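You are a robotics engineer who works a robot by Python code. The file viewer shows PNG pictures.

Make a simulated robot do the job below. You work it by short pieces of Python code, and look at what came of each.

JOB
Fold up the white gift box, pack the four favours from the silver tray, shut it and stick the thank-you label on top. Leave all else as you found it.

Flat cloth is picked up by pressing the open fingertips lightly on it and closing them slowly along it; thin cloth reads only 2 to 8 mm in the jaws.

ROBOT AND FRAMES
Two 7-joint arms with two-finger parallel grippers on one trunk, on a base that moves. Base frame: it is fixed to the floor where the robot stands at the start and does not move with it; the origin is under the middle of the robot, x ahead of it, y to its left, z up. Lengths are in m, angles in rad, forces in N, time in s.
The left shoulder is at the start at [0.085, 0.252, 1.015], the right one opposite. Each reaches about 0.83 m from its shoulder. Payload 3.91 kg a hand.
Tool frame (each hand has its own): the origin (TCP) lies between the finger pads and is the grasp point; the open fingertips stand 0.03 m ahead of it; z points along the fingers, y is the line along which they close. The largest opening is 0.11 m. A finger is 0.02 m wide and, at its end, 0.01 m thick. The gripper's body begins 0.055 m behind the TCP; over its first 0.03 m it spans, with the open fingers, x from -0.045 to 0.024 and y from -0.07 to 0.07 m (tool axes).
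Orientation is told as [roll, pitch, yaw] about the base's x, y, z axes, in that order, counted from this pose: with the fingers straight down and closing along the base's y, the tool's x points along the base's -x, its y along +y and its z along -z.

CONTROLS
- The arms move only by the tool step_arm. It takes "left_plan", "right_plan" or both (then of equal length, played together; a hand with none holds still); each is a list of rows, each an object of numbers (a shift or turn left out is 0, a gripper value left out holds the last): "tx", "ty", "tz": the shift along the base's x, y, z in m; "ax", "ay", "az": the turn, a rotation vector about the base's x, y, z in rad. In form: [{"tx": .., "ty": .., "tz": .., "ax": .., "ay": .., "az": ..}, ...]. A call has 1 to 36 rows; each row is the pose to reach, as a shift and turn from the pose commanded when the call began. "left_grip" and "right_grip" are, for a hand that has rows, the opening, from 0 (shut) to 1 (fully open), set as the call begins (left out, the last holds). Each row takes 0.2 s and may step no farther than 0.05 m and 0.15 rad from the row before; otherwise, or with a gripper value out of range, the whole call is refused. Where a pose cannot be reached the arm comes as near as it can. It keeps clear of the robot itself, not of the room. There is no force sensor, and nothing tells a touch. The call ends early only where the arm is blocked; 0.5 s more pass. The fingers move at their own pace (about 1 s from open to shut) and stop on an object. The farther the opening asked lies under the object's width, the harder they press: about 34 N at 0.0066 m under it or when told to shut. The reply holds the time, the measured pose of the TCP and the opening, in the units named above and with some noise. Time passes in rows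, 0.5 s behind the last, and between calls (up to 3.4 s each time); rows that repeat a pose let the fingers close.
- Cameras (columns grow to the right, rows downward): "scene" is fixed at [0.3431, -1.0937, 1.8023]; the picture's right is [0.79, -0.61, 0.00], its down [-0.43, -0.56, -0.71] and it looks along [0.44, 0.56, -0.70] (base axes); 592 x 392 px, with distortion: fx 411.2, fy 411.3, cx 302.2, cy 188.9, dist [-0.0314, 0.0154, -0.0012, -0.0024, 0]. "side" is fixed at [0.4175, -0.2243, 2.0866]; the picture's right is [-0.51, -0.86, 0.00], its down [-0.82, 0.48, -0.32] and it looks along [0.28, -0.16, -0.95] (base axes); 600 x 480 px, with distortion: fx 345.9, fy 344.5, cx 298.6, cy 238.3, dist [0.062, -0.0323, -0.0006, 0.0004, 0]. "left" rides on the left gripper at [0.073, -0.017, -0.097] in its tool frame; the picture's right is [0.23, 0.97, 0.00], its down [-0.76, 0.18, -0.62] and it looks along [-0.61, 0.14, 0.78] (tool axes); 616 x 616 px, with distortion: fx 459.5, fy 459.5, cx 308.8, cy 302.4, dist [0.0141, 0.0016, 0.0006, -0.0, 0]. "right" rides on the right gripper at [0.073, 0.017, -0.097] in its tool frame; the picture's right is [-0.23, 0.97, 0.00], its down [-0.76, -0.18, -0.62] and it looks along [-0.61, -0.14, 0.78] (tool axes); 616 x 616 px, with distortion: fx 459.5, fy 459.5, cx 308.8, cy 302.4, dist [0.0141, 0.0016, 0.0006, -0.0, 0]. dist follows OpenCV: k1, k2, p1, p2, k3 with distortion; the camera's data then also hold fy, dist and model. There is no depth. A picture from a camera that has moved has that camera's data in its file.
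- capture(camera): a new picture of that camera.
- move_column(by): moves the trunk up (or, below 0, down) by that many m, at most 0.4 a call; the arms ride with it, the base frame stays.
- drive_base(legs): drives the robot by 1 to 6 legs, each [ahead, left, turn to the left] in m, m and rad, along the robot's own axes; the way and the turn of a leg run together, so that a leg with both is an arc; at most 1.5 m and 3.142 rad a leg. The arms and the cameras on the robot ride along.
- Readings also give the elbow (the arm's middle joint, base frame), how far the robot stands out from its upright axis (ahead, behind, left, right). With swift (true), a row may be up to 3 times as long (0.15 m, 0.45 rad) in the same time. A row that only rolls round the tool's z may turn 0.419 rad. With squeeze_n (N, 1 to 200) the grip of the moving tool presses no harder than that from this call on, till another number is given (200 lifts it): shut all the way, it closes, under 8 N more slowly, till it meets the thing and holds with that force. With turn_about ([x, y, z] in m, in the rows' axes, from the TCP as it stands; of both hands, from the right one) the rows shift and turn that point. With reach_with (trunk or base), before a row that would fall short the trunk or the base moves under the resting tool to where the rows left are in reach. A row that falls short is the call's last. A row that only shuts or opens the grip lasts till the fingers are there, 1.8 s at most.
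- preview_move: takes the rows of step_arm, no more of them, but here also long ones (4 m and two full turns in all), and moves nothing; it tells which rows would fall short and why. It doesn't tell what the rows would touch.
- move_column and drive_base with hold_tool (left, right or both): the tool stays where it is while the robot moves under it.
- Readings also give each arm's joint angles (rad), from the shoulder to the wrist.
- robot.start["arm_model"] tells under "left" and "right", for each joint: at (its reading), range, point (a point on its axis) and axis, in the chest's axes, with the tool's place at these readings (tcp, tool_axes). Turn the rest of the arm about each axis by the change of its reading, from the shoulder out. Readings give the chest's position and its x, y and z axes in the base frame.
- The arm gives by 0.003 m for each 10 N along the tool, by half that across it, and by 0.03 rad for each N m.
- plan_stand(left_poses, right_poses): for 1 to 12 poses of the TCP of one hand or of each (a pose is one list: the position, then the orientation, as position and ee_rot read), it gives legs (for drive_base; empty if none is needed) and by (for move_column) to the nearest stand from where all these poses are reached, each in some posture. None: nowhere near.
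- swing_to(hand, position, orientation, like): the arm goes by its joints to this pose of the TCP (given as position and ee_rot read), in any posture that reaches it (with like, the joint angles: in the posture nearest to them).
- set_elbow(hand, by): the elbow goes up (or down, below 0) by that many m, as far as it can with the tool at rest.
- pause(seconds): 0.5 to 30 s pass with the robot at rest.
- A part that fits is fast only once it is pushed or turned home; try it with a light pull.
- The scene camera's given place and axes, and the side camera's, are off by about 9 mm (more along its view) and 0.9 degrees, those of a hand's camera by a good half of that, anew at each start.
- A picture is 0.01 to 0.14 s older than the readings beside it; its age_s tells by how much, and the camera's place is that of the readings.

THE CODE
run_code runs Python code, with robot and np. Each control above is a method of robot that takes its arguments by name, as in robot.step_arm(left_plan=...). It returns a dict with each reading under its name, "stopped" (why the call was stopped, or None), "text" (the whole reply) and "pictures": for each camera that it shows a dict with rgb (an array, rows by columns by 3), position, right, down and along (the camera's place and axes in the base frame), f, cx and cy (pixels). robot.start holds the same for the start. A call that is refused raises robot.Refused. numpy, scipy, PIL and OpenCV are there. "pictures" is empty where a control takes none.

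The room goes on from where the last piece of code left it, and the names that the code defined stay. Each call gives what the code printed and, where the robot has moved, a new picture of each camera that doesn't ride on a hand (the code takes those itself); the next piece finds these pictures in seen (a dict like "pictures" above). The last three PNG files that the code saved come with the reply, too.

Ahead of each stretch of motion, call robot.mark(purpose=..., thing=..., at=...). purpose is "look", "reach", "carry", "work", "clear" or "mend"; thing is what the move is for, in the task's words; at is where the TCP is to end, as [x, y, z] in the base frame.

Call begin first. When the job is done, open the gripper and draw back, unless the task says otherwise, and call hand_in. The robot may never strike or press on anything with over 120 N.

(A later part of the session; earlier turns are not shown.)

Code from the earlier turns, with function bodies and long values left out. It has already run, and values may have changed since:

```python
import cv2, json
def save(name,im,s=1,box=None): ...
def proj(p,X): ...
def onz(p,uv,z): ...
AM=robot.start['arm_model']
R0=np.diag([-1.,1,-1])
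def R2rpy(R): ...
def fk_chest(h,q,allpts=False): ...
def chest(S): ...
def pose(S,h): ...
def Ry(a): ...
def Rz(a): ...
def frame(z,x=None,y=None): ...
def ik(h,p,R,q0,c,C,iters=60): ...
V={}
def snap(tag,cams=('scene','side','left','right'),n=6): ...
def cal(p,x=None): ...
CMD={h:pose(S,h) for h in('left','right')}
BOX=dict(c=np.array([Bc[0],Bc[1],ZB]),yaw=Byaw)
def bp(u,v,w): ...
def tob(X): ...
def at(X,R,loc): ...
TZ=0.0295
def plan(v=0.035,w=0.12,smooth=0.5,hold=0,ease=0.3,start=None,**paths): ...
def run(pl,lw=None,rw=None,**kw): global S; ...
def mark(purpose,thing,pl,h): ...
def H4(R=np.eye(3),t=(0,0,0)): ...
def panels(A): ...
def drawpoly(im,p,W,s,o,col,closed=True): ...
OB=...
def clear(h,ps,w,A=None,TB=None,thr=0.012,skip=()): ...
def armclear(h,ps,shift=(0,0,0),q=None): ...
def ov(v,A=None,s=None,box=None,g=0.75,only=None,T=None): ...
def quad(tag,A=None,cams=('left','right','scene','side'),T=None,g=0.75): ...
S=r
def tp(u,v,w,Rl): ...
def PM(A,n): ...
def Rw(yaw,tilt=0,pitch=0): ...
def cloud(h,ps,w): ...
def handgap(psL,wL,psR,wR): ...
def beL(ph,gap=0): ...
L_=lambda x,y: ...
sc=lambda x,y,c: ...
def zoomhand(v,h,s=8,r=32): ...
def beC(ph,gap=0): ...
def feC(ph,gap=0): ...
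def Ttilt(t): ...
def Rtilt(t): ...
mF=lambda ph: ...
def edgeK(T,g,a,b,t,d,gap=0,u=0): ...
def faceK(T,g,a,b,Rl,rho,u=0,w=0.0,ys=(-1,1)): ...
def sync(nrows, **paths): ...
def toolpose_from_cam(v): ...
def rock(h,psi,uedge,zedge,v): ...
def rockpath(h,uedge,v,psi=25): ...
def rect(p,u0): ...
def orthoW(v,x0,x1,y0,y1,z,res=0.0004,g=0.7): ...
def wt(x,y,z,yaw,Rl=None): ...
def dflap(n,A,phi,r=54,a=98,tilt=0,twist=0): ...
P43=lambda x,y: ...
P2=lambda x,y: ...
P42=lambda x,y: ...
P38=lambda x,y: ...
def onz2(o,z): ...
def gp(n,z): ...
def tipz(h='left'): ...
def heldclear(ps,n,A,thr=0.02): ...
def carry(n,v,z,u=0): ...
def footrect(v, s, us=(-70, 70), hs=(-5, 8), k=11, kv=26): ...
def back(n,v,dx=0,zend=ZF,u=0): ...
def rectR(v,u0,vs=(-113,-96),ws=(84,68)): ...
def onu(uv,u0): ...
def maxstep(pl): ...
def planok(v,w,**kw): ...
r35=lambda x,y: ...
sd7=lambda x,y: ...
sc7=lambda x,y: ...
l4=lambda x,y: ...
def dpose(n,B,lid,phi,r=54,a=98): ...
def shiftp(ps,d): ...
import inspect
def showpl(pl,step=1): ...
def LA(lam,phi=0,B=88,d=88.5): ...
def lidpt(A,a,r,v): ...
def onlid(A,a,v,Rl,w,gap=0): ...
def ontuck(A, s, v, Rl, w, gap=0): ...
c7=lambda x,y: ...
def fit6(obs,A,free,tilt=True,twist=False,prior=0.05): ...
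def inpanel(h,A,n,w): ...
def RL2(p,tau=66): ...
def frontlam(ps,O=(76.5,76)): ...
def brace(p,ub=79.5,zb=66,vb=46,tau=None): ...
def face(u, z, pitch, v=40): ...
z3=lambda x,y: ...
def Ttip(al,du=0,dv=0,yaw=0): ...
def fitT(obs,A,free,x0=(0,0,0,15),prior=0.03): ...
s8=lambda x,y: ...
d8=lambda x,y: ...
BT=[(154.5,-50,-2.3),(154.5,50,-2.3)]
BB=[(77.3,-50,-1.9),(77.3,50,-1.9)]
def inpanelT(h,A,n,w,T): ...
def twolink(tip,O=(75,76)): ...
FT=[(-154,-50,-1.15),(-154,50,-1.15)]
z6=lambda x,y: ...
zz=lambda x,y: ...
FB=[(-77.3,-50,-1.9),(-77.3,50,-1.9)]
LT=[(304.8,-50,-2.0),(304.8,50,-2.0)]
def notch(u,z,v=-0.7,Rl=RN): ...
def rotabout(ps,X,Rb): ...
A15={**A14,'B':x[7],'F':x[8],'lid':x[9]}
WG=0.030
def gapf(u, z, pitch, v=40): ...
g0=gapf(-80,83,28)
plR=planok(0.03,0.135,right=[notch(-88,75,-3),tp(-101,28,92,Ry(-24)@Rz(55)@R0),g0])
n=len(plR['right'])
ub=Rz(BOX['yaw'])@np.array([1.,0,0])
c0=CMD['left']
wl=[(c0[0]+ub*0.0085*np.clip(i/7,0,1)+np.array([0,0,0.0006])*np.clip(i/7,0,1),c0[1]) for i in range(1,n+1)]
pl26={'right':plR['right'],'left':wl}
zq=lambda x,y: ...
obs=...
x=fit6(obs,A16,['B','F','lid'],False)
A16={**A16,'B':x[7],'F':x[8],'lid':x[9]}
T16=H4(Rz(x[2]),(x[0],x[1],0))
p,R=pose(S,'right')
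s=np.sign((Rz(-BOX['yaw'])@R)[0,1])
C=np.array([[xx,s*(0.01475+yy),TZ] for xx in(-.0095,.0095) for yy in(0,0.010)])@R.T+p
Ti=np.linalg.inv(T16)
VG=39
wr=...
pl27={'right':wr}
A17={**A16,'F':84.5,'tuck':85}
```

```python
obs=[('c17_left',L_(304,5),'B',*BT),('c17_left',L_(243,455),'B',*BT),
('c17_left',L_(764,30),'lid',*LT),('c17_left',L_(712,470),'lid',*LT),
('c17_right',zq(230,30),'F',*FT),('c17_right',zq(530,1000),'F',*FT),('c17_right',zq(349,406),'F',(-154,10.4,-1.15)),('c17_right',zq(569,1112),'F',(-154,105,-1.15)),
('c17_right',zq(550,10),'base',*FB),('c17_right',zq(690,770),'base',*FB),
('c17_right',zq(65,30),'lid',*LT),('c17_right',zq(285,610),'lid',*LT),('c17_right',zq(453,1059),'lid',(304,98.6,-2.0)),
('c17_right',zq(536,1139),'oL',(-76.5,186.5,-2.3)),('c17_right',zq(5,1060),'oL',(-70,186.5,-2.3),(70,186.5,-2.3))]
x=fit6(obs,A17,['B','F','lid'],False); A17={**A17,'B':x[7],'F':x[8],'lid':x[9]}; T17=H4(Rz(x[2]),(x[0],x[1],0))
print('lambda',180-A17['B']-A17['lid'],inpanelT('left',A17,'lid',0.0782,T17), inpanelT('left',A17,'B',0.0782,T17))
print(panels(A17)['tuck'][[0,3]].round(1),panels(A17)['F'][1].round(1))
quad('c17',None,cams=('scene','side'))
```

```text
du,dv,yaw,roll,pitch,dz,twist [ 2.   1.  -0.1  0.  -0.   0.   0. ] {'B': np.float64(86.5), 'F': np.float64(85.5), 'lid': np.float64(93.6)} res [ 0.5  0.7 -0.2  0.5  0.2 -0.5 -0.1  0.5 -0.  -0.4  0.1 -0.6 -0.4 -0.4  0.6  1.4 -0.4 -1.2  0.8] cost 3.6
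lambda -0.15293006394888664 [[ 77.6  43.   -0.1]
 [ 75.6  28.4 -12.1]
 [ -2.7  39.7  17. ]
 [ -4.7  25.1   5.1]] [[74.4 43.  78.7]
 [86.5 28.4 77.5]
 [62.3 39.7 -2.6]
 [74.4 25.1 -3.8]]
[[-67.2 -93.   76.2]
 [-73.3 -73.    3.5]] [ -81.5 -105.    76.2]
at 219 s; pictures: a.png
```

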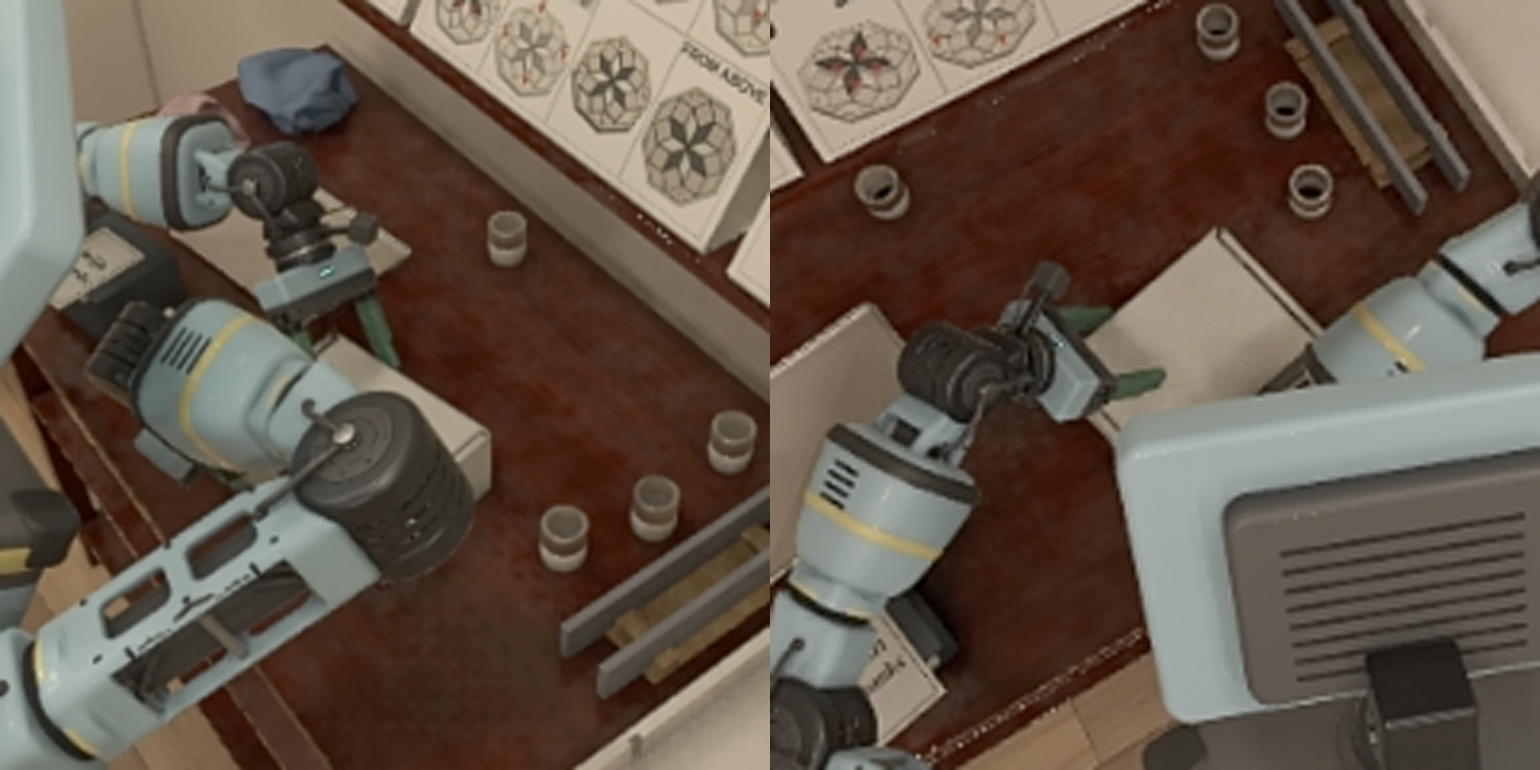

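```python
c0=CMD['left']; r0=CMD['right']; ub=Rz(BOX['yaw'])@np.array([1.,0,0]); ez=np.array([0,0,1.])
BOX['c']=bp(2,1,0); BOX['yaw']-=0.1
dR=[4,12,20,26,30,33,35,35.7]; zR=[0.5,1.2,1.5,1.5,1.5,1.5,1.5,1.5]; dL=[0,0,0,-1.2,-3.8,-6.3,-8,-8.6]
pl28={'right':[(r0[0]+ub*d/1000+ez*z/1000,r0[1]) for d,z in zip(dR,zR)],'left':[(c0[0]+ub*d/1000+ez*d/8.6*0.0005,c0[1]) for d in dL]}
handgap(pl28['left'],0.078,pl28['right'],WG)
mark('work','gift box: press its front and back walls upright',pl28,'right')
run(pl28)
snap('c18',n=10); A18={**A17,'F':90.5,'B':90.5,'lid':90,'tuck':89}
save('a.png',np.concatenate([ov('c18_left',A18),ov('c18_right',A18)],1))
save('b.png',ov('c18_right',None,box=(130,0,530,400),s=3,g=0.9))
```

```text
hand gap 21 ('body', 'body', 7)
EXTRA ["left joints allow a turn about the tool's z of: [2.618, -4.189]", "right joints allow a turn about the tool's z of: [2.967, -2.967]"]
t 220.5 chest [ 0.2755 -0.3032  1.0249]
  left box [44.7 52.1 97.8] dev mm [ 1.5 -0.   2.1] rot [ 0.    -0.012  0.004] w 0.0786 q [ 2.    0.57 -1.34  1.62 -1.29  1.11 -0.38] el [0.59 0.1  0.96]
  right box [-73.6  38.2 104.7] dev mm [-2.7 -0.2  1.5] rot [-0.004  0.009  0.006] w 0.0307 q [ 2.55  0.27 -1.82  2.08  1.45 -1.28  0.04] el [ 0.6  -0.62  1.12]
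at 221 s; pictures: scene, side, a.png, b.png
```

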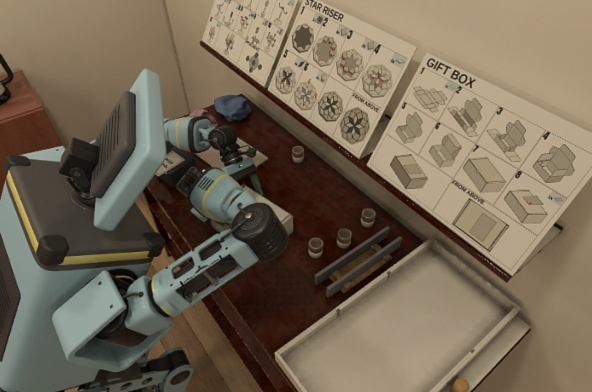

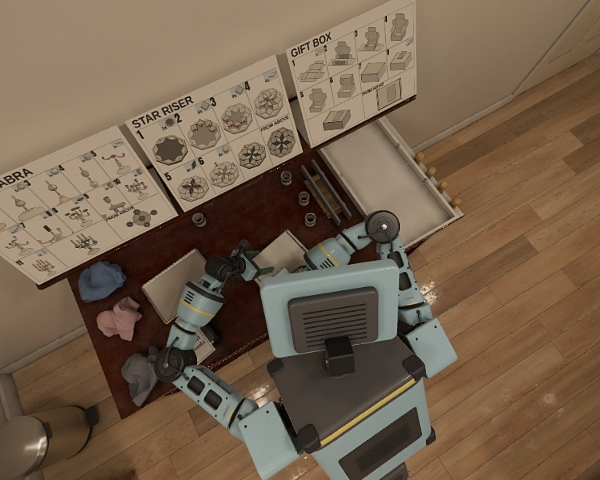

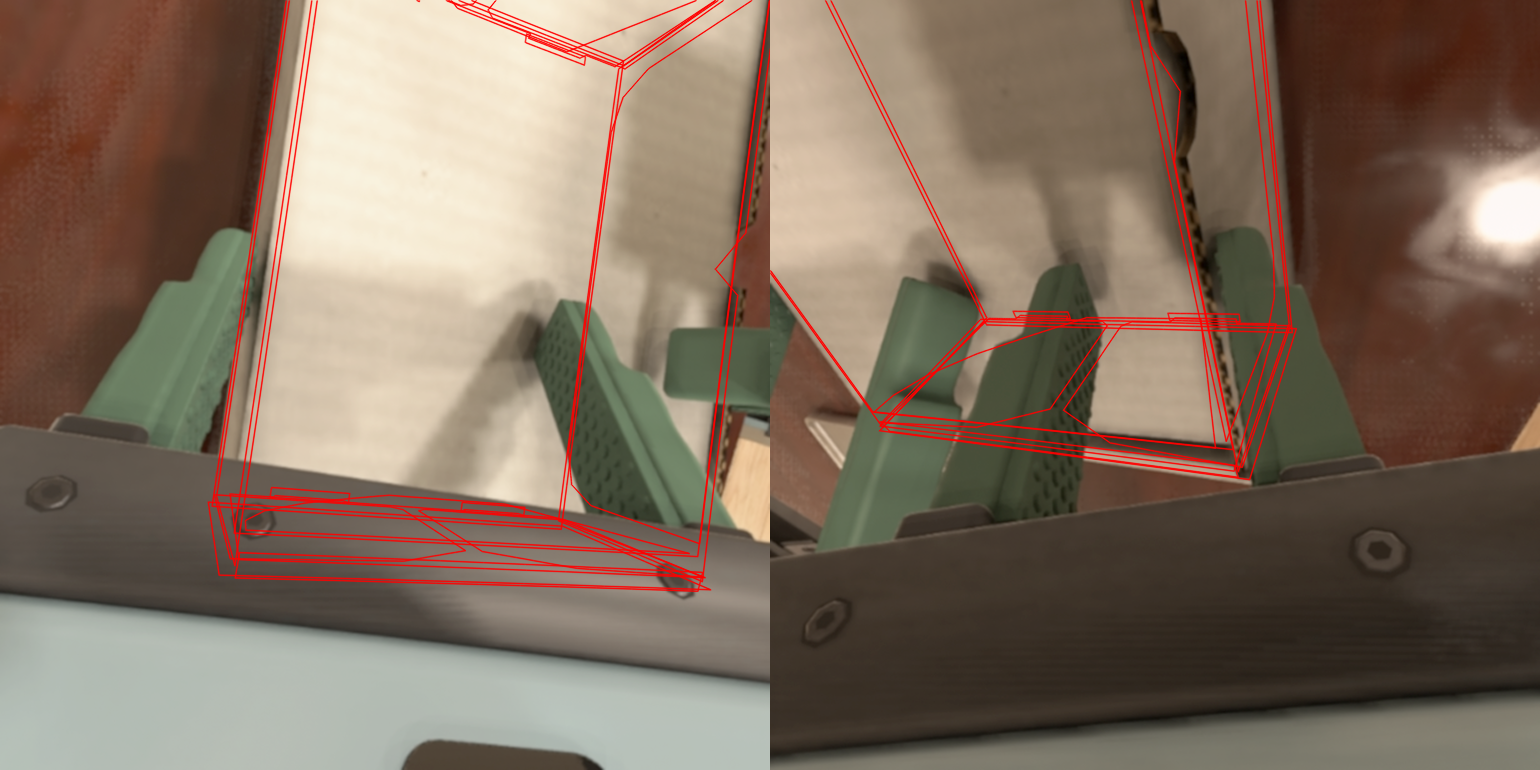

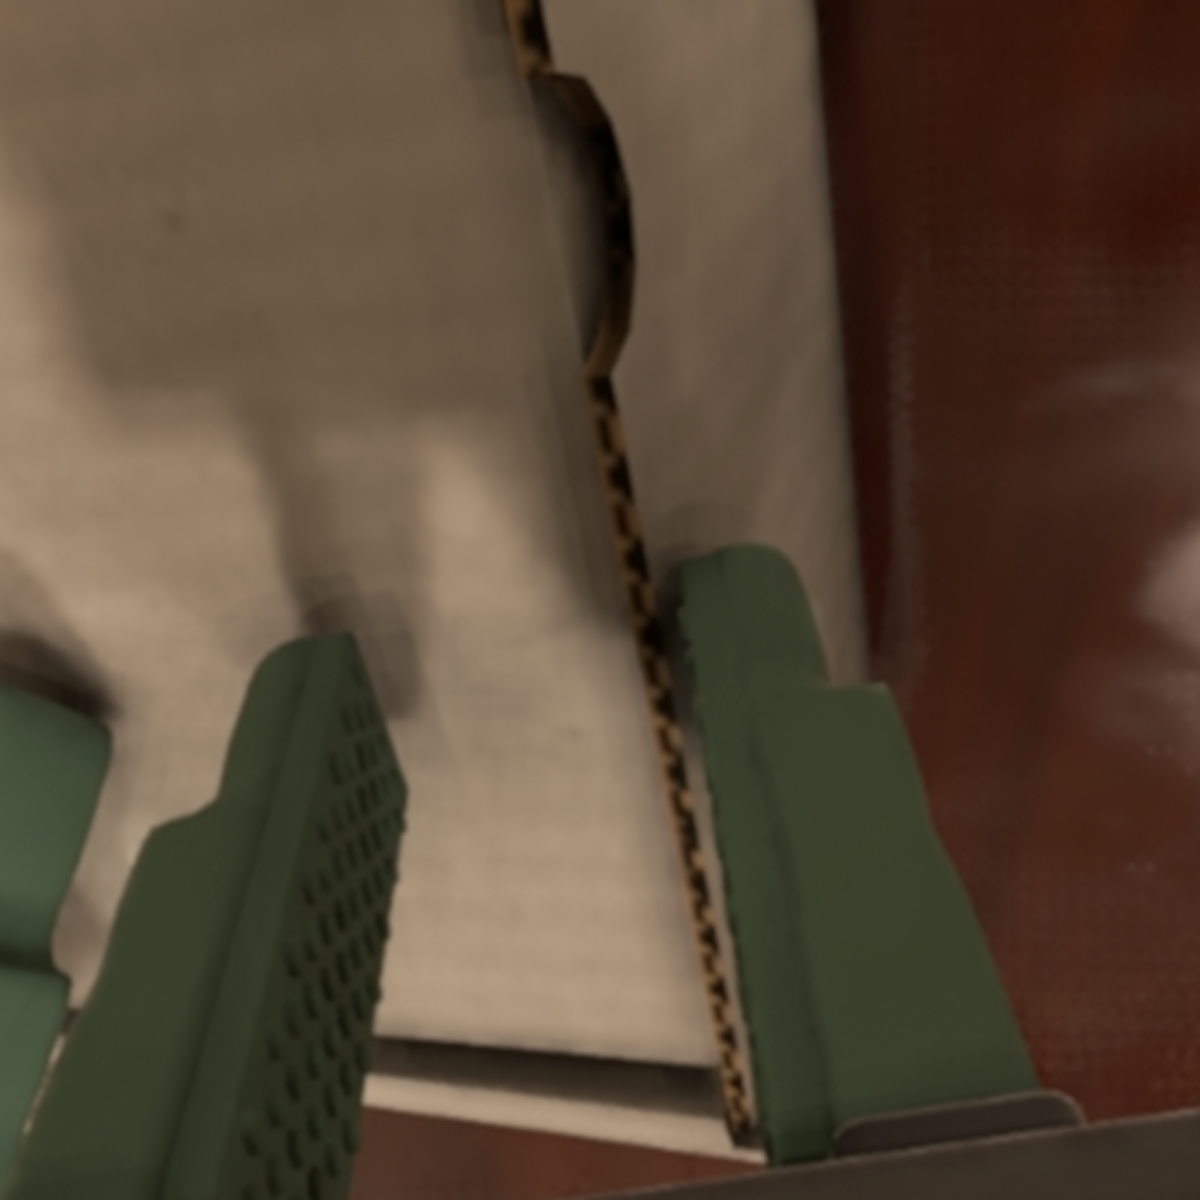

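```python
obs=[('c18_left',L_(305,5),'B',*BT),('c18_left',L_(241,455),'B',*BT),('c18_left',L_(284,5),'base',*BB),('c18_left',L_(224,452),'base',*BB),
('c18_right',zq(525,30),'F',*FT),('c18_right',zq(716,1000),'F',*FT),('c18_right',zq(598,378),'F',(-154,10.4,-1.15)),('c18_right',zq(742,1142),'F',(-154,105,-1.15)),
('c18_right',zq(815,10),'base',*FB),('c18_right',zq(868,670),'base',*FB),
('c18_right',zq(548,200),'lid',*LT),('c18_right',zq(712,1066),'lid',(304,98.6,-2.0)),('c18_right',zq(380,1037),'lid',(200,98.6,-2.0),(300,98.6,-2.0)),
('c18_right',zq(370,1105),'oL',(-70,186.5,-2.3),(70,186.5,-2.3))]
x=fit6(obs,A18,['B','F','lid'],False); A18={**A18,'B':x[7],'F':x[8],'lid':x[9]}
BOX['c']=bp(x[0],x[1],0); BOX['yaw']+=x[2]; print(BOX,180-x[7]-x[9])
print([k for k in V if k.endswith(('scene','side'))][:12])
k0=[k for k in V if k.endswith('scene')][0]; k1=[k for k in V if k.endswith('side')][0]
save('a.png',np.concatenate([ov(k0,None,box=(140,130,215,205),g=0.6),ov(k1,None,box=(165,305,240,380),g=0.6)],1))
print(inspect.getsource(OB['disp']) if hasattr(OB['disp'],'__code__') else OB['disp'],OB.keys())
# which hand pictures saw the label?
for k in V:
    if k.endswith(('left','right')):
        p=cal(V[k]); X=np.array([0.60,0.05,0.835]); d=(X-p['position'])@p['along']
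        if d>0.03:
            uv=proj(p,X)[0]
            if 0<uv[0]<616 and 0<uv[1]<400: print(k,uv.round(0),round(d,2))
```

```text
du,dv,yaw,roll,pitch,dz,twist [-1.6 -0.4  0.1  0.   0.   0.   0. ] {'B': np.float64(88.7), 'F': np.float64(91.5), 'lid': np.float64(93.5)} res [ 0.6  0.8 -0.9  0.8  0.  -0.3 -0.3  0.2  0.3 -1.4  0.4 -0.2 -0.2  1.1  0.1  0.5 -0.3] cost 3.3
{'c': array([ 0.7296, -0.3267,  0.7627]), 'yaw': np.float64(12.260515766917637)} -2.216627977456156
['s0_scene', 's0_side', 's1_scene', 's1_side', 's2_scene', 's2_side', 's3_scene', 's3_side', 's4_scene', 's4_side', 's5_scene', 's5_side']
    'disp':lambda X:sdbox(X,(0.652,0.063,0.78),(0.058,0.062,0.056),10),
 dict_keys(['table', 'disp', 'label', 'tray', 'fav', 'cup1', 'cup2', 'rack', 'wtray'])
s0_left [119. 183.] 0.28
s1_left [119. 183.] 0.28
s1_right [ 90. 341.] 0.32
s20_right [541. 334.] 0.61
at 221 s; pictures: a.png
```

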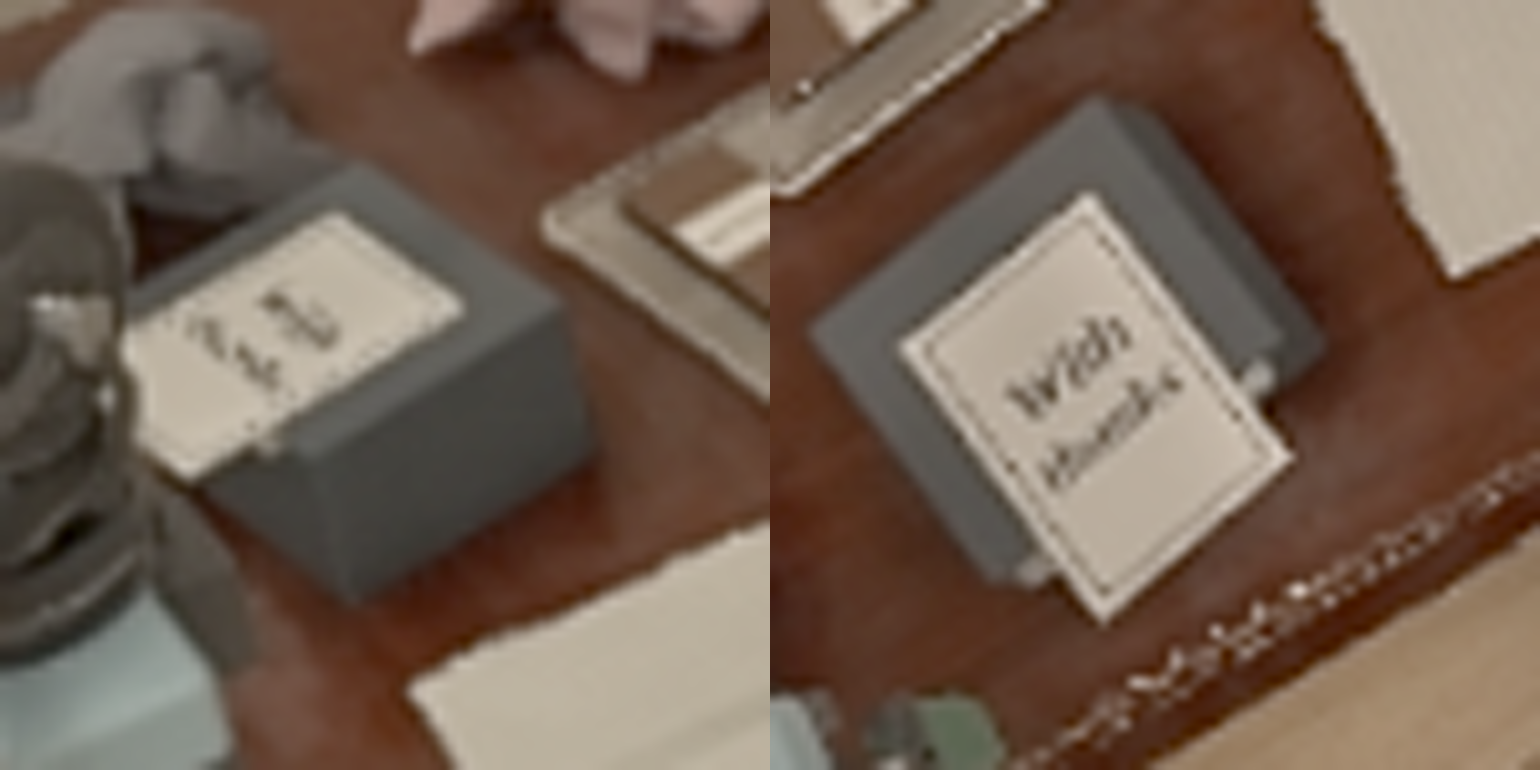

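```python
LC=np.array([[0.5766,0.0101,0.835],[0.562,0.0857,0.835],[0.6756,0.1059,0.835],[0.6887,0.0315,0.835]])
ims=[]
for k,bx in(('s0_left',(0,60,300,360)),('s1_right',(0,200,260,460))):
    p=cal(V[k]); print(k,p['position'].round(3)); s=770/(bx[2]-bx[0]); im=ov(k,None,box=bx,g=0.6); ims.append(im)
save('a.png',np.concatenate(ims,1))
for k,bx,im in zip(('s0_left','s1_right'),((0,60,300,360),(0,200,260,460)),ims):
    drawpoly(im,cal(V[k]),LC,770/(bx[2]-bx[0]),np.array(bx[:2]),(255,0,0))
save('b.png',np.concatenate(ims,1))
save('c.png',ov('s0_scene',None,box=(380,80,560,260),s=6,g=0.8))
```

```text
s0_left [0.46  0.135 1.096]
s1_right [ 0.343 -0.119  1.004]
at 221 s; pictures: a.png, b.png, c.png
```

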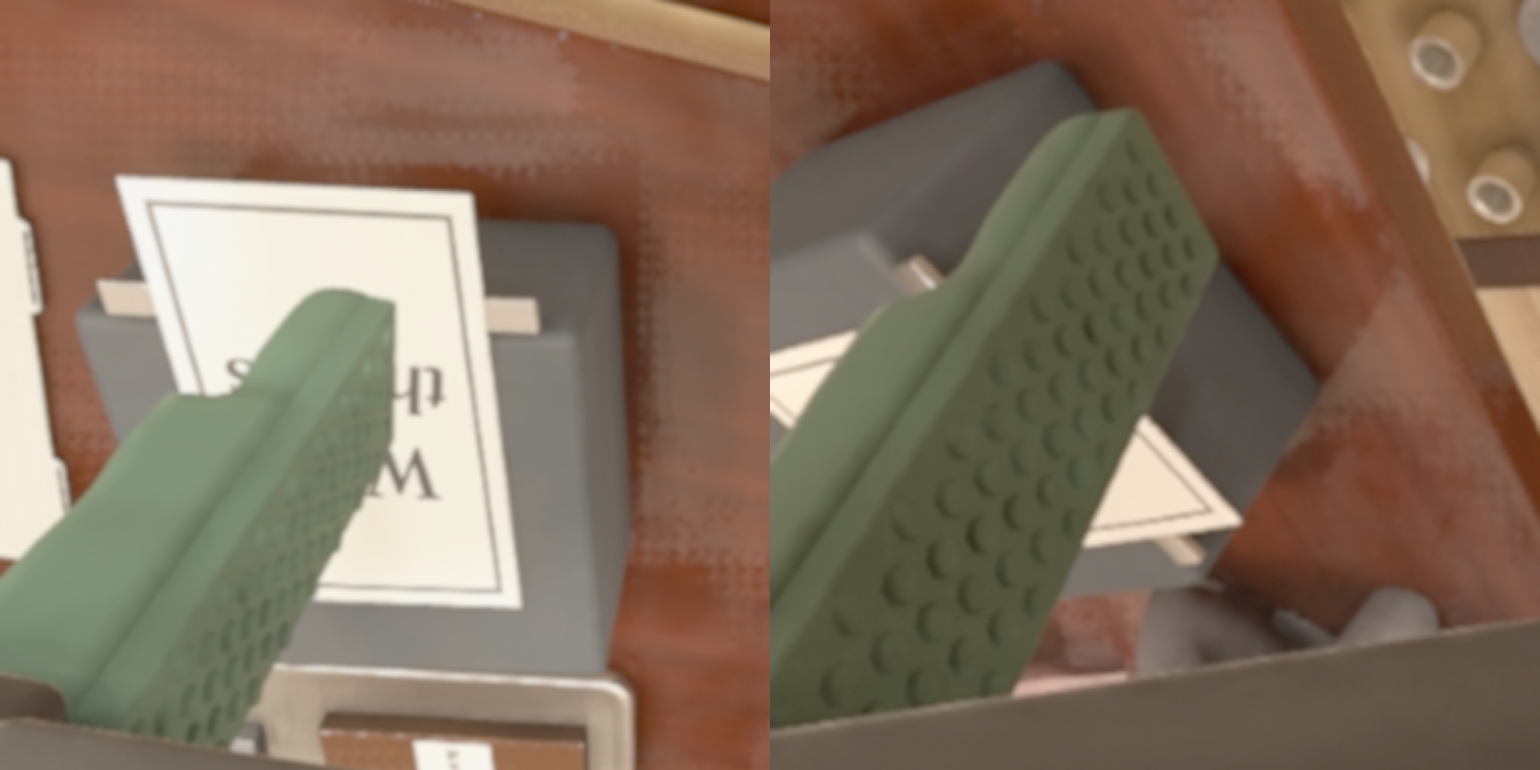

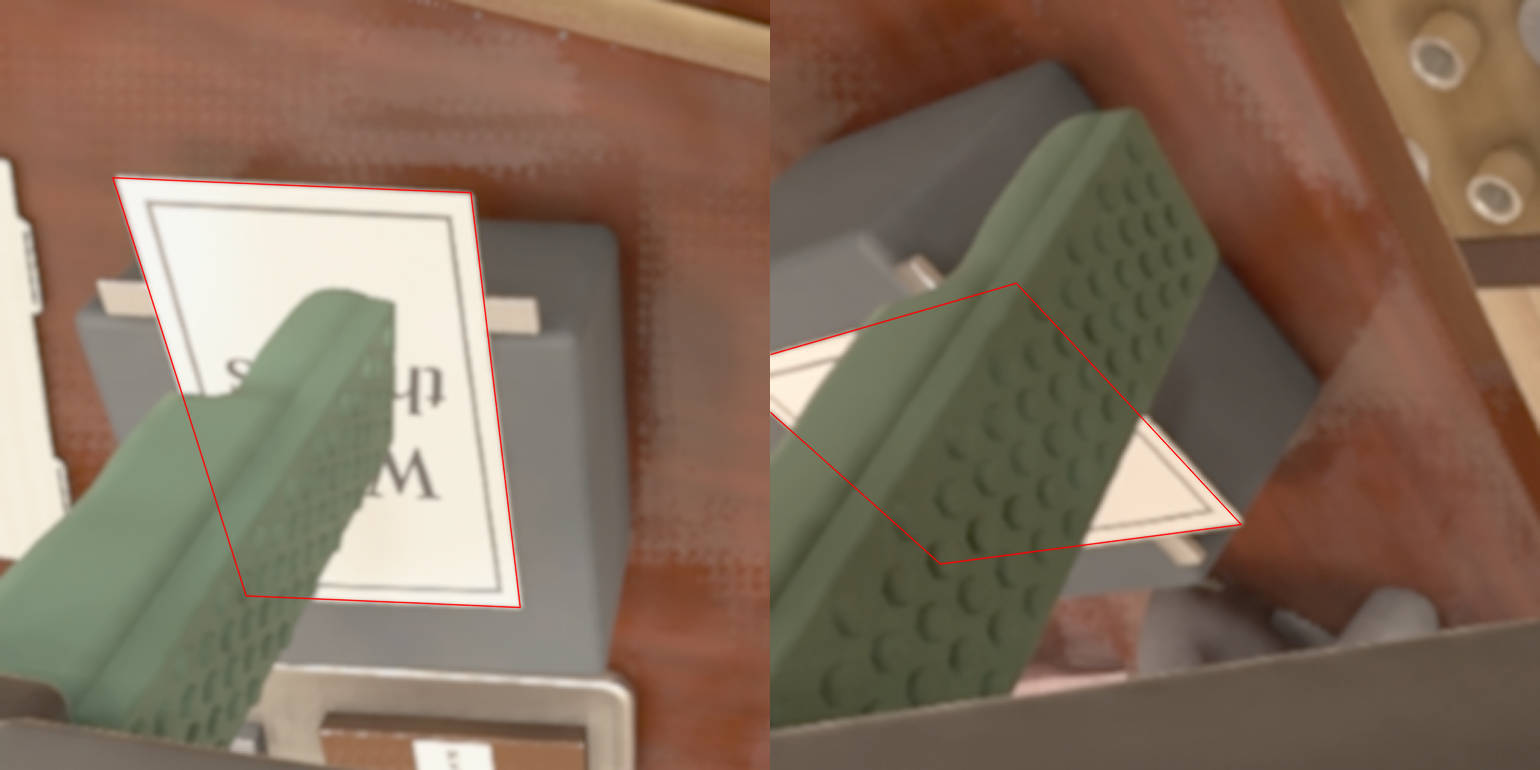

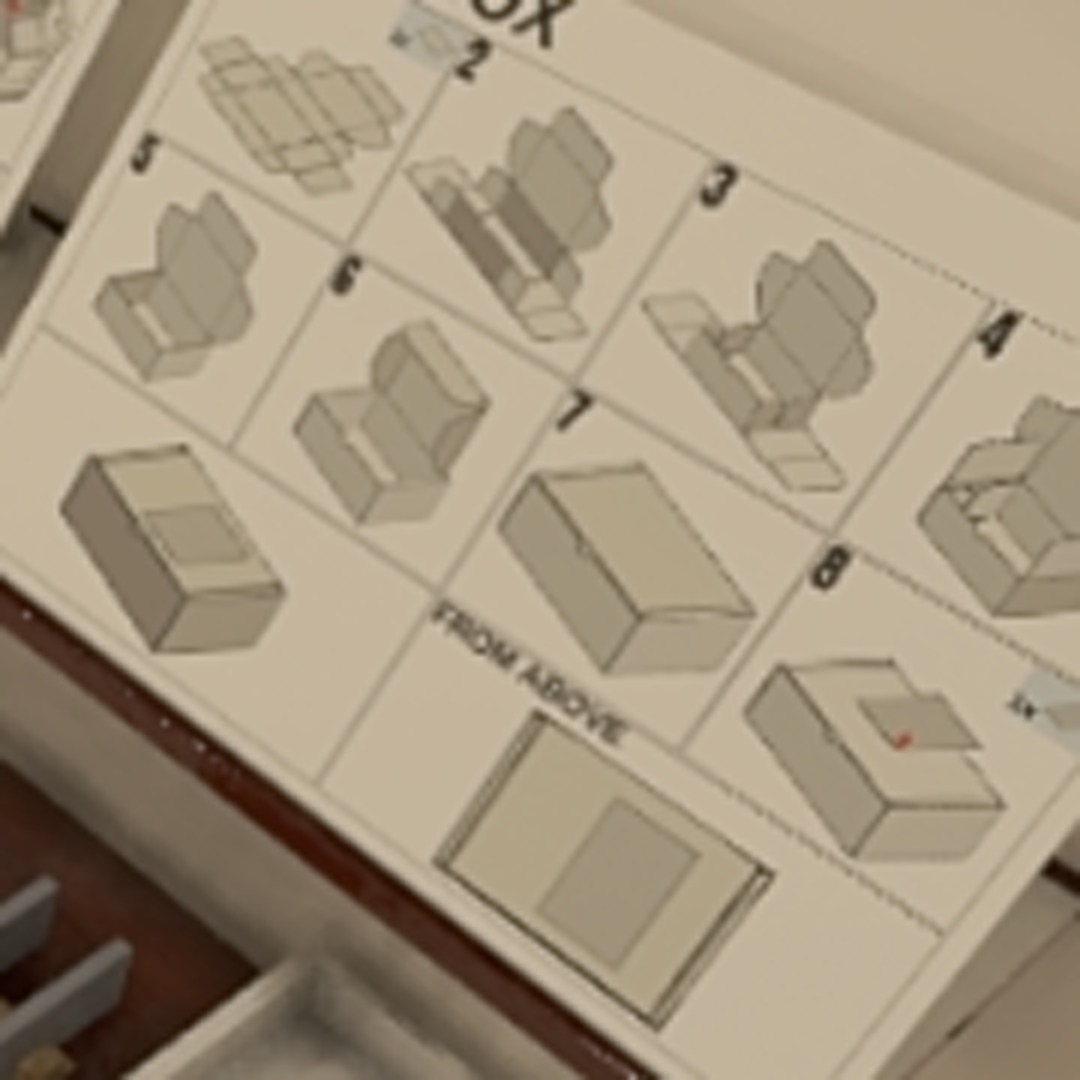

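```python
q=np.float32([[540,712],[772,873],[660,1030],[438,862]]); H=cv2.getPerspectiveTransform(q,np.float32([[109.6,77.6],[-109.6,77.6],[-109.6,-77.6],[109.6,-77.6]]))
print(cv2.perspectiveTransform(np.float32([[[618,797],[698,855],[618,970],[538,910]]]),H).round(0))
im=ov('s0_scene',None,box=(380,80,560,260),s=6,g=0.8)
H2=cv2.getPerspectiveTransform(q,np.float32([[100,100],[100+658,100],[100+658,100+466],[100,100+466]]))
save('a.png',cv2.warpPerspective(im,H2,(860,670),flags=cv2.INTER_CUBIC))
p=cal(V['s0_left']); k=300/770
for nm,uv in(('bar front L',(537,298)),('bar front R',(98,280)),('bar back L',(540,333)),('disp front top L',(577,337)),('FL',(472,192)),('FR',(115,176))):
    print(nm,onz(p,np.array([uv[0]*k,60+uv[1]*k]),0.835).round(4))
```

```text
[[[ 19.  57.]
  [-57.  56.]
  [-58. -59.]
  [ 20. -59.]]]
bar front L [[0.5833 0.1023 0.835 ]]
bar front R [[0.6019 0.0041 0.835 ]]
bar back L [[0.5918 0.1038 0.835 ]]
disp front top L [[0.5909 0.1125 0.835 ]]
FL [[0.562  0.0862 0.835 ]]
FR [[0.5763 0.0108 0.835 ]]
at 221 s; pictures: a.png
```

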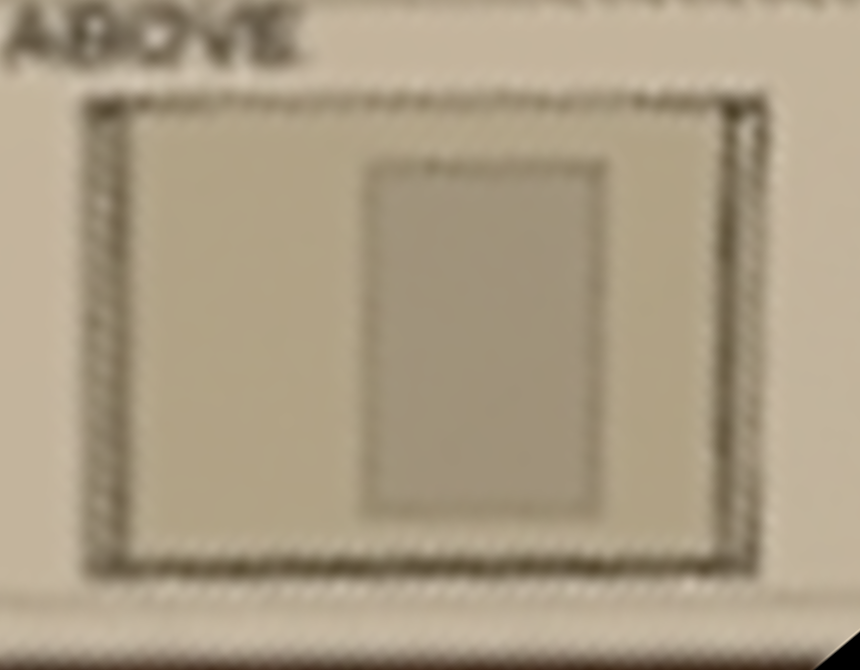

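```python
LY=10.5; LF=np.array([0.5692,0.0483,0.835]); la=Rz(LY)@np.array([1.,0,0])
def RH(yaw,t): return Rz(yaw)@Ry(t)@frame((1,0,0),x=(0,-1,0))
def ltip(X,R): return at(X,R,(0,0,TZ))
pre=ltip(LF-la*0.022,RH(LY,0)); gr=ltip(LF+la*0.019,RH(LY,0)); up=ltip(LF-la*0.01+[0,0,0.06],RH(LY,0))
pla=tp(-38,-19,91,RH(0,9)); mid=ltip([0.62,-0.15,0.91],RH(LY,3)); out=tp(-100,-10,110,RH(0,9))
def Rp(pitch=38,tilt=18,yaw=60): return Rw(yaw,tilt,pitch)
pR=[tp(u,-19,76,Rp()) for u in(45,0,-40)]
rpy=lambda R: R2rpy(R) if 'R2rpy' in globals() else None
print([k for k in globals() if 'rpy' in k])
for sh in((-0.22,0,0),(-0.26,0,0),(-0.22,-0.08,0),(-0.24,-0.05,0)):
    print('shift',sh); sh=np.array(sh)
    l0=(CMD['left'][0]+sh+[0,0,0.06],CMD['left'][1]); r0=(CMD['right'][0]+sh+[0,0,0.06],CMD['right'][1])
    pl=plan(left=[pre,gr,up,mid,pla,out],start={'left':l0},v=0.04,w=0.13); armclear('left',pl['left'],sh)
    pl=plan(right=pR,start={'right':r0},v=0.04,w=0.13); armclear('right',pl['right'],sh)
```

```text
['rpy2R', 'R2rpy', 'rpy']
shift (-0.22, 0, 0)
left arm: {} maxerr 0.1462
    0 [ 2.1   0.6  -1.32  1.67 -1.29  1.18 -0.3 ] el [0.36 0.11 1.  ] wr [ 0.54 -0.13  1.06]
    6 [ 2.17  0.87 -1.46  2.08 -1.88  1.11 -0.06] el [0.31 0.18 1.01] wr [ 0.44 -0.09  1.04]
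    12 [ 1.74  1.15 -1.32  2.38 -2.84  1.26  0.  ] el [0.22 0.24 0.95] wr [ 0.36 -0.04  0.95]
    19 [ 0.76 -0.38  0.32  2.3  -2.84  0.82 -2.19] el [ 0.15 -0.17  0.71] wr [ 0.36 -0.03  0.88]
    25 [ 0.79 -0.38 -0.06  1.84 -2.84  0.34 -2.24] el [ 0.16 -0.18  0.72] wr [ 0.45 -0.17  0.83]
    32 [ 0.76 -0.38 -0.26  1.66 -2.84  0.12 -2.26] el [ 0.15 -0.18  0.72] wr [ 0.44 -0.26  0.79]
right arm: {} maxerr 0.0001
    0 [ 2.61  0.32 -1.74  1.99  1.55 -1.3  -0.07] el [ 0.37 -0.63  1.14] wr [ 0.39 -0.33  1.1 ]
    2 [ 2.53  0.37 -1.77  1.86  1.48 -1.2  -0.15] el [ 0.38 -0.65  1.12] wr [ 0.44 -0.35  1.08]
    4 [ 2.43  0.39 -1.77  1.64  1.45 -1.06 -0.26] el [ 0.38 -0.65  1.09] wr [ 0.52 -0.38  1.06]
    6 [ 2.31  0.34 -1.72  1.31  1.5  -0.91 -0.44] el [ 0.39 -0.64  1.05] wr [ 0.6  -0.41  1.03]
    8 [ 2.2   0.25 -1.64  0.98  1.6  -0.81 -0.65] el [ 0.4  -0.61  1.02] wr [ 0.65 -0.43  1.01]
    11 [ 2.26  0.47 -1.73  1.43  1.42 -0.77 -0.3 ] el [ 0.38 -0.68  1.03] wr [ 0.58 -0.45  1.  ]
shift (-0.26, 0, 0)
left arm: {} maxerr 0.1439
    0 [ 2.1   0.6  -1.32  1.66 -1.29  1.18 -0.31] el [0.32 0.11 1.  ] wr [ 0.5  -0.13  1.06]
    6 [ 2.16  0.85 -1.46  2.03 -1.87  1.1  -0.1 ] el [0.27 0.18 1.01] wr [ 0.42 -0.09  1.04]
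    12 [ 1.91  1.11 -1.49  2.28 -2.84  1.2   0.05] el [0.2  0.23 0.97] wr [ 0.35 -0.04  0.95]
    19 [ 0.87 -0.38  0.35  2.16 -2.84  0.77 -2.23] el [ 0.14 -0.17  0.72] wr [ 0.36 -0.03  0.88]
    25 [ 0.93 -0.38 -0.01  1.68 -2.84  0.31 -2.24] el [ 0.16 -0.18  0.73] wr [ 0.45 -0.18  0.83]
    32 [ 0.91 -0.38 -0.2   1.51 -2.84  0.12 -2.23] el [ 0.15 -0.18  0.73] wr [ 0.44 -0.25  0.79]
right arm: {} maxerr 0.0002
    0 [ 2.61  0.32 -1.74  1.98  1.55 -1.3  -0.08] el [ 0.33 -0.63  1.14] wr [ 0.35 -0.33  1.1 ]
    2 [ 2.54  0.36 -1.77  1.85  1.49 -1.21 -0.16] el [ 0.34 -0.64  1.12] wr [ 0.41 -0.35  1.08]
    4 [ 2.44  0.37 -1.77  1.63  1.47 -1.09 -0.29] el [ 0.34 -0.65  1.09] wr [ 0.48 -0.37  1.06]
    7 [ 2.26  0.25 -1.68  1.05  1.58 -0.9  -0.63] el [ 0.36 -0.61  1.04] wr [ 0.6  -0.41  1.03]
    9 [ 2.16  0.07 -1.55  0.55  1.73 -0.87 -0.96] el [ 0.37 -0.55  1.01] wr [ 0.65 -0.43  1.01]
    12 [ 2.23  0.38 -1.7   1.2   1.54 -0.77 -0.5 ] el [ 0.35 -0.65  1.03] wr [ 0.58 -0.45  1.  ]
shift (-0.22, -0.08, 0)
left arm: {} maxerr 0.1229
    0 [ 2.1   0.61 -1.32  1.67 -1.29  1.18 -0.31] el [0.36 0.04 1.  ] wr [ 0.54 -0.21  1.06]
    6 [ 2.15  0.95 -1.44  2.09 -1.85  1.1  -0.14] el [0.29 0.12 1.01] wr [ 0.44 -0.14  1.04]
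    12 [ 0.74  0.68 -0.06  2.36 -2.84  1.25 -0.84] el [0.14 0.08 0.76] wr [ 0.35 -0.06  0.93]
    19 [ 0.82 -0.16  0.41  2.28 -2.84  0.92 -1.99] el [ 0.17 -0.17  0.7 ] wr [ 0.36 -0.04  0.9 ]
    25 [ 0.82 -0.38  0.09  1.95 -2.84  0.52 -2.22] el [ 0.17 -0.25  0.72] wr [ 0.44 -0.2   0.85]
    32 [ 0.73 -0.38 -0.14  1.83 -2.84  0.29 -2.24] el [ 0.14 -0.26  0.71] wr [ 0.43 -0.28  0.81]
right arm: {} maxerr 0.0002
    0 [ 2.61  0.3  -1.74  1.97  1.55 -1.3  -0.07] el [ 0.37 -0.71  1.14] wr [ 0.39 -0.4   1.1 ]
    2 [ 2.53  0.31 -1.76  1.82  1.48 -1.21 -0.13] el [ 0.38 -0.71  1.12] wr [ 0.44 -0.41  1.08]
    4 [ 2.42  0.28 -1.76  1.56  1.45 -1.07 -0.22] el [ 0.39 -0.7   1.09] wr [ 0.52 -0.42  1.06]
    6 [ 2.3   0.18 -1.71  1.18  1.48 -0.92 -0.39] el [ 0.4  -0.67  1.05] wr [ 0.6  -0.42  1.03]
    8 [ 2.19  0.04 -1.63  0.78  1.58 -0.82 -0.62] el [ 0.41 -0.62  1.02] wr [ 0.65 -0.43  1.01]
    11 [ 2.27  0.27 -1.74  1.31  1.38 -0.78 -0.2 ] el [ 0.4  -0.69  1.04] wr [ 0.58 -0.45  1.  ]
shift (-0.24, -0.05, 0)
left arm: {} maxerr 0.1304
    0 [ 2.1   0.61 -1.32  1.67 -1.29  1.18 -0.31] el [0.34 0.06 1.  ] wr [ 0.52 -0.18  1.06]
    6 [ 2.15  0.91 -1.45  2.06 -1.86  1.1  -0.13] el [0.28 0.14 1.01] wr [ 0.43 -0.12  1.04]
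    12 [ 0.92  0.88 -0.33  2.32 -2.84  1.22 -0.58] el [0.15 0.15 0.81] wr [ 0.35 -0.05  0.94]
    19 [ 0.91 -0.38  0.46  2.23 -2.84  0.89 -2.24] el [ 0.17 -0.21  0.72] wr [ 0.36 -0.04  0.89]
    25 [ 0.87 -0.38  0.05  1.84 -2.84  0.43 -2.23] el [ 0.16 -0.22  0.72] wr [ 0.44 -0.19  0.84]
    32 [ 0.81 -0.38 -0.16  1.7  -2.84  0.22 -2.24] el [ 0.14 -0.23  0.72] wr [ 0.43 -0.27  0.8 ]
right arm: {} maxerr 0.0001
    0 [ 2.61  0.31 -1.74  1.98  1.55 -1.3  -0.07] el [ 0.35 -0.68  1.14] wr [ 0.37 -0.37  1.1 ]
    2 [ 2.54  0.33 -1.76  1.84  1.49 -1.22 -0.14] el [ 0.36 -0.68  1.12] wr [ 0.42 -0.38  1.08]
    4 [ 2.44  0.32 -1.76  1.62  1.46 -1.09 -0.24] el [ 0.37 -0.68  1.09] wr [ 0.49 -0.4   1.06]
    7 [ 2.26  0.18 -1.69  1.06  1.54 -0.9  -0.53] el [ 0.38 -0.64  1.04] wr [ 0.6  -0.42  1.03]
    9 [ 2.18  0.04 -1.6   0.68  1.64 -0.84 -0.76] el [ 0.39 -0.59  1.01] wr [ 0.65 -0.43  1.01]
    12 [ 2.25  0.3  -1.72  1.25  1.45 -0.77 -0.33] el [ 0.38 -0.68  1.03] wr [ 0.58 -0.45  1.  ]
at 221 s; pictures: none, as the robot has not moved
```

```python
def RH(yaw,t,side=1): return Rz(yaw)@Ry(t)@frame((1,0,0),x=(0,side,0))
c_,C_=chest(S); rng=np.random.default_rng(0); lo,hi=np.array(AM['left']['range']).T
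def sols(ps,sh,n=60):
    out=[]
    for i in range(n):
        q,e=ik('left',ps[0],ps[1],lo+(hi-lo)*rng.uniform(0.1,0.9,7),c_+sh,C_,80)
        if e<1e-3:
            el=(fk_chest('left',q,True)[2]@C_.T+c_+sh)[3]; out.append((np.minimum(q-lo,hi-q).min(),q,el))
    return out
for sh in((-0.24,0,0),(-0.22,-0.10,0)):
  for side in(1,-1):
    for nm,ps in(('pre',ltip(LF-la*0.022,RH(LY,0,side))),('place',tp(-38,-19,91,RH(0,9,side)))):
        o=sols(ps,np.array(sh)); print(sh,side,nm,len(o))
        for br in(1,-1):
            oo=sorted([a for a in o if a[1][5]*br>0 and a[0]>0.12],key=lambda a:a[2][2])
            for a in oo[::max(1,len(oo)//3)][:4]: print('    ',round(a[0],2),a[1].round(2),a[2].round(2))
```

```text
(-0.24, 0, 0) 1 pre 52
     0.12 [ 0.55  0.45 -0.07  2.23  2.74  0.72  2.34] [0.06 0.09 0.71]
     0.12 [ 0.67  0.86 -0.4   2.23  2.56  0.94  2.88] [0.09 0.19 0.79]
     0.18 [-0.98  2.    0.93  2.23  2.61  1.41 -2.64] [0.21 0.24 0.99]
     0.16 [-0.65  2.2   0.5   2.23  2.7   1.54 -2.4 ] [0.26 0.21 1.05]
     0.28 [ 0.57  0.03  0.17  2.23 -0.02 -0.62 -1.52] [ 0.07 -0.04  0.68]
     0.28 [ 0.55  0.26  0.04  2.23 -0.25 -0.66 -1.1 ] [0.06 0.04 0.69]
     0.28 [ 0.74  0.96 -0.51  2.23 -0.6  -1.01 -0.15] [0.1  0.21 0.81]
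(-0.24, 0, 0) 1 place 43
     0.13 [ 1.45 -0.27 -0.87  1.15 -0.79 -1.25 -0.39] [ 0.3  -0.16  0.82]
     0.15 [ 1.48 -0.25 -0.91  1.15 -0.75 -1.27 -0.37] [ 0.31 -0.16  0.82]
     0.25 [ 1.67 -0.15 -1.22  1.15 -0.46 -1.4  -0.17] [ 0.34 -0.13  0.86]
(-0.24, 0, 0) -1 pre 45
     0.17 [ 0.56  0.53 -0.12  2.23  2.69  0.76 -0.69] [0.07 0.11 0.72]
     0.28 [ 0.75  0.96 -0.52  2.23  2.54  1.01 -0.14] [0.11 0.21 0.82]
     0.28 [ 1.31  1.19 -1.23  2.23  2.54  1.22  0.2 ] [0.16 0.25 0.91]
     0.28 [ 0.58 -0.04  0.22  2.23  0.06 -0.63  1.48] [ 0.07 -0.06  0.68]
     0.28 [ 0.54  0.33  0.    2.23 -0.31 -0.68  2.15] [0.06 0.06 0.7 ]
     0.18 [-0.97  2.    0.93  2.23 -0.53 -1.41 -2.64] [0.21 0.24 0.99]
     0.28 [-0.58  2.29  0.39  2.23 -0.4  -1.58 -2.3 ] [0.27 0.19 1.07]
(-0.24, 0, 0) -1 place 39
     0.12 [ 1.44 -0.28 -0.84  1.15  2.33  1.24 -0.4 ] [ 0.3  -0.16  0.82]
     0.12 [ 1.45 -0.28 -0.85  1.15  2.34  1.24 -0.4 ] [ 0.3  -0.16  0.82]
     0.18 [ 2.28 -0.23 -2.17  1.15 -2.67  1.4   0.5 ] [ 0.37 -0.15  1.03]
     0.12 [ 2.36 -0.28 -2.3   1.15 -2.55  1.35  0.58] [ 0.36 -0.16  1.05]
     0.14 [ 1.47 -0.26 -0.89  1.15 -0.76 -1.26  2.77] [ 0.3  -0.16  0.82]
     0.18 [ 2.13 -0.15 -1.92  1.15  0.22 -1.46 -2.82] [ 0.38 -0.13  0.99]
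     0.2 [ 2.15 -0.15 -1.95  1.15  0.25 -1.45 -2.8 ] [ 0.38 -0.13  0.99]
     0.19 [ 2.25 -0.21 -2.12  1.15  0.42 -1.41 -2.68] [ 0.37 -0.14  1.02]
(-0.22, -0.1, 0) 1 pre 53
     0.22 [ 0.58  0.1   0.48  2.17 -2.64  0.65  1.27] [ 0.09 -0.11  0.68]
     0.26 [ 0.72 -0.14  0.65  2.17 -2.49  0.81  0.89] [ 0.13 -0.18  0.69]
     0.34 [ 1.48  1.48 -1.47  2.17  2.44  1.03 -2.62] [0.12 0.18 0.98]
     0.34 [-0.34  1.92  0.16  2.17  2.48  1.26 -2.31] [0.19 0.16 1.06]
     0.34 [ 0.62  0.01  0.54  2.17  0.57 -0.7  -2.02] [ 0.1  -0.13  0.68]
     0.34 [ 0.36  0.73  0.15  2.17 -0.3  -0.56 -0.56] [0.04 0.07 0.77]
     0.34 [ 0.76  1.43 -0.7   2.17 -0.7  -0.97  0.43] [0.1  0.18 0.95]
     0.34 [-0.36  1.89  0.2   2.17 -0.67 -1.24  0.8 ] [0.18 0.16 1.05]
(-0.22, -0.1, 0) 1 place 32
     0.29 [ 1.23 -0.11 -0.67  1.56  2.35  1.18  2.48] [ 0.28 -0.21  0.76]
     0.17 [ 2.5  -0.06 -2.4   1.56 -2.62  1.4  -2.37] [ 0.39 -0.19  1.1 ]
     0.13 [ 1.12 -0.27 -0.48  1.56 -0.91 -1.03 -0.81] [ 0.25 -0.25  0.75]
     0.4 [ 1.33 -0.   -0.83  1.56 -0.67 -1.29 -0.53] [ 0.31 -0.17  0.78]
     0.51 [ 1.47  0.11 -1.03  1.56 -0.53 -1.4  -0.37] [ 0.34 -0.14  0.81]
(-0.22, -0.1, 0) -1 pre 58
     0.29 [ 0.63  0.    0.54  2.17 -2.57  0.7  -2.03] [ 0.1  -0.13  0.68]
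     0.16 [ 0.33  0.87  0.08  2.17  2.7   0.61 -0.31] [0.04 0.1  0.8 ]
     0.34 [ 0.68  1.42 -0.6   2.17  2.45  0.96  0.41] [0.1  0.18 0.95]
     0.34 [ 0.64 -0.02  0.56  2.17  0.59 -0.72  1.07] [ 0.11 -0.14  0.68]
     0.34 [ 0.39  0.57  0.22  2.17 -0.09 -0.52  2.25] [0.04 0.03 0.74]
     0.34 [ 1.13  1.47 -1.09  2.17 -0.7  -1.01 -2.66] [0.11 0.18 0.97]
     0.34 [-0.31  2.05  0.05  2.17 -0.63 -1.35 -2.2 ] [0.21 0.14 1.08]
(-0.22, -0.1, 0) -1 place 42
     0.12 [ 1.12 -0.28 -0.47  1.56  2.22  1.02 -0.82] [ 0.25 -0.26  0.75]
     0.24 [ 1.19 -0.16 -0.61  1.56  2.31  1.13 -0.71] [ 0.27 -0.22  0.75]
     0.33 [ 1.26 -0.07 -0.72  1.56  2.39  1.22 -0.62] [ 0.29 -0.19  0.76]
     0.17 [ 2.44  0.   -2.31  1.56 -2.69  1.45  0.69] [ 0.4  -0.17  1.08]
     0.12 [ 1.12 -0.28 -0.48  1.56 -0.92 -1.02  2.33] [ 0.25 -0.26  0.75]
     0.21 [ 1.17 -0.2  -0.57  1.56 -0.86 -1.1   2.4 ] [ 0.26 -0.23  0.75]
     0.3 [ 1.4   0.06 -0.94  1.56 -0.6  -1.35  2.7 ] [ 0.32 -0.15  0.79]
     0.16 [ 2.5  -0.06 -2.41  1.56  0.53 -1.4  -2.36] [ 0.39 -0.19  1.1 ]
at 221 s; pictures: none, as the robot has not moved
```

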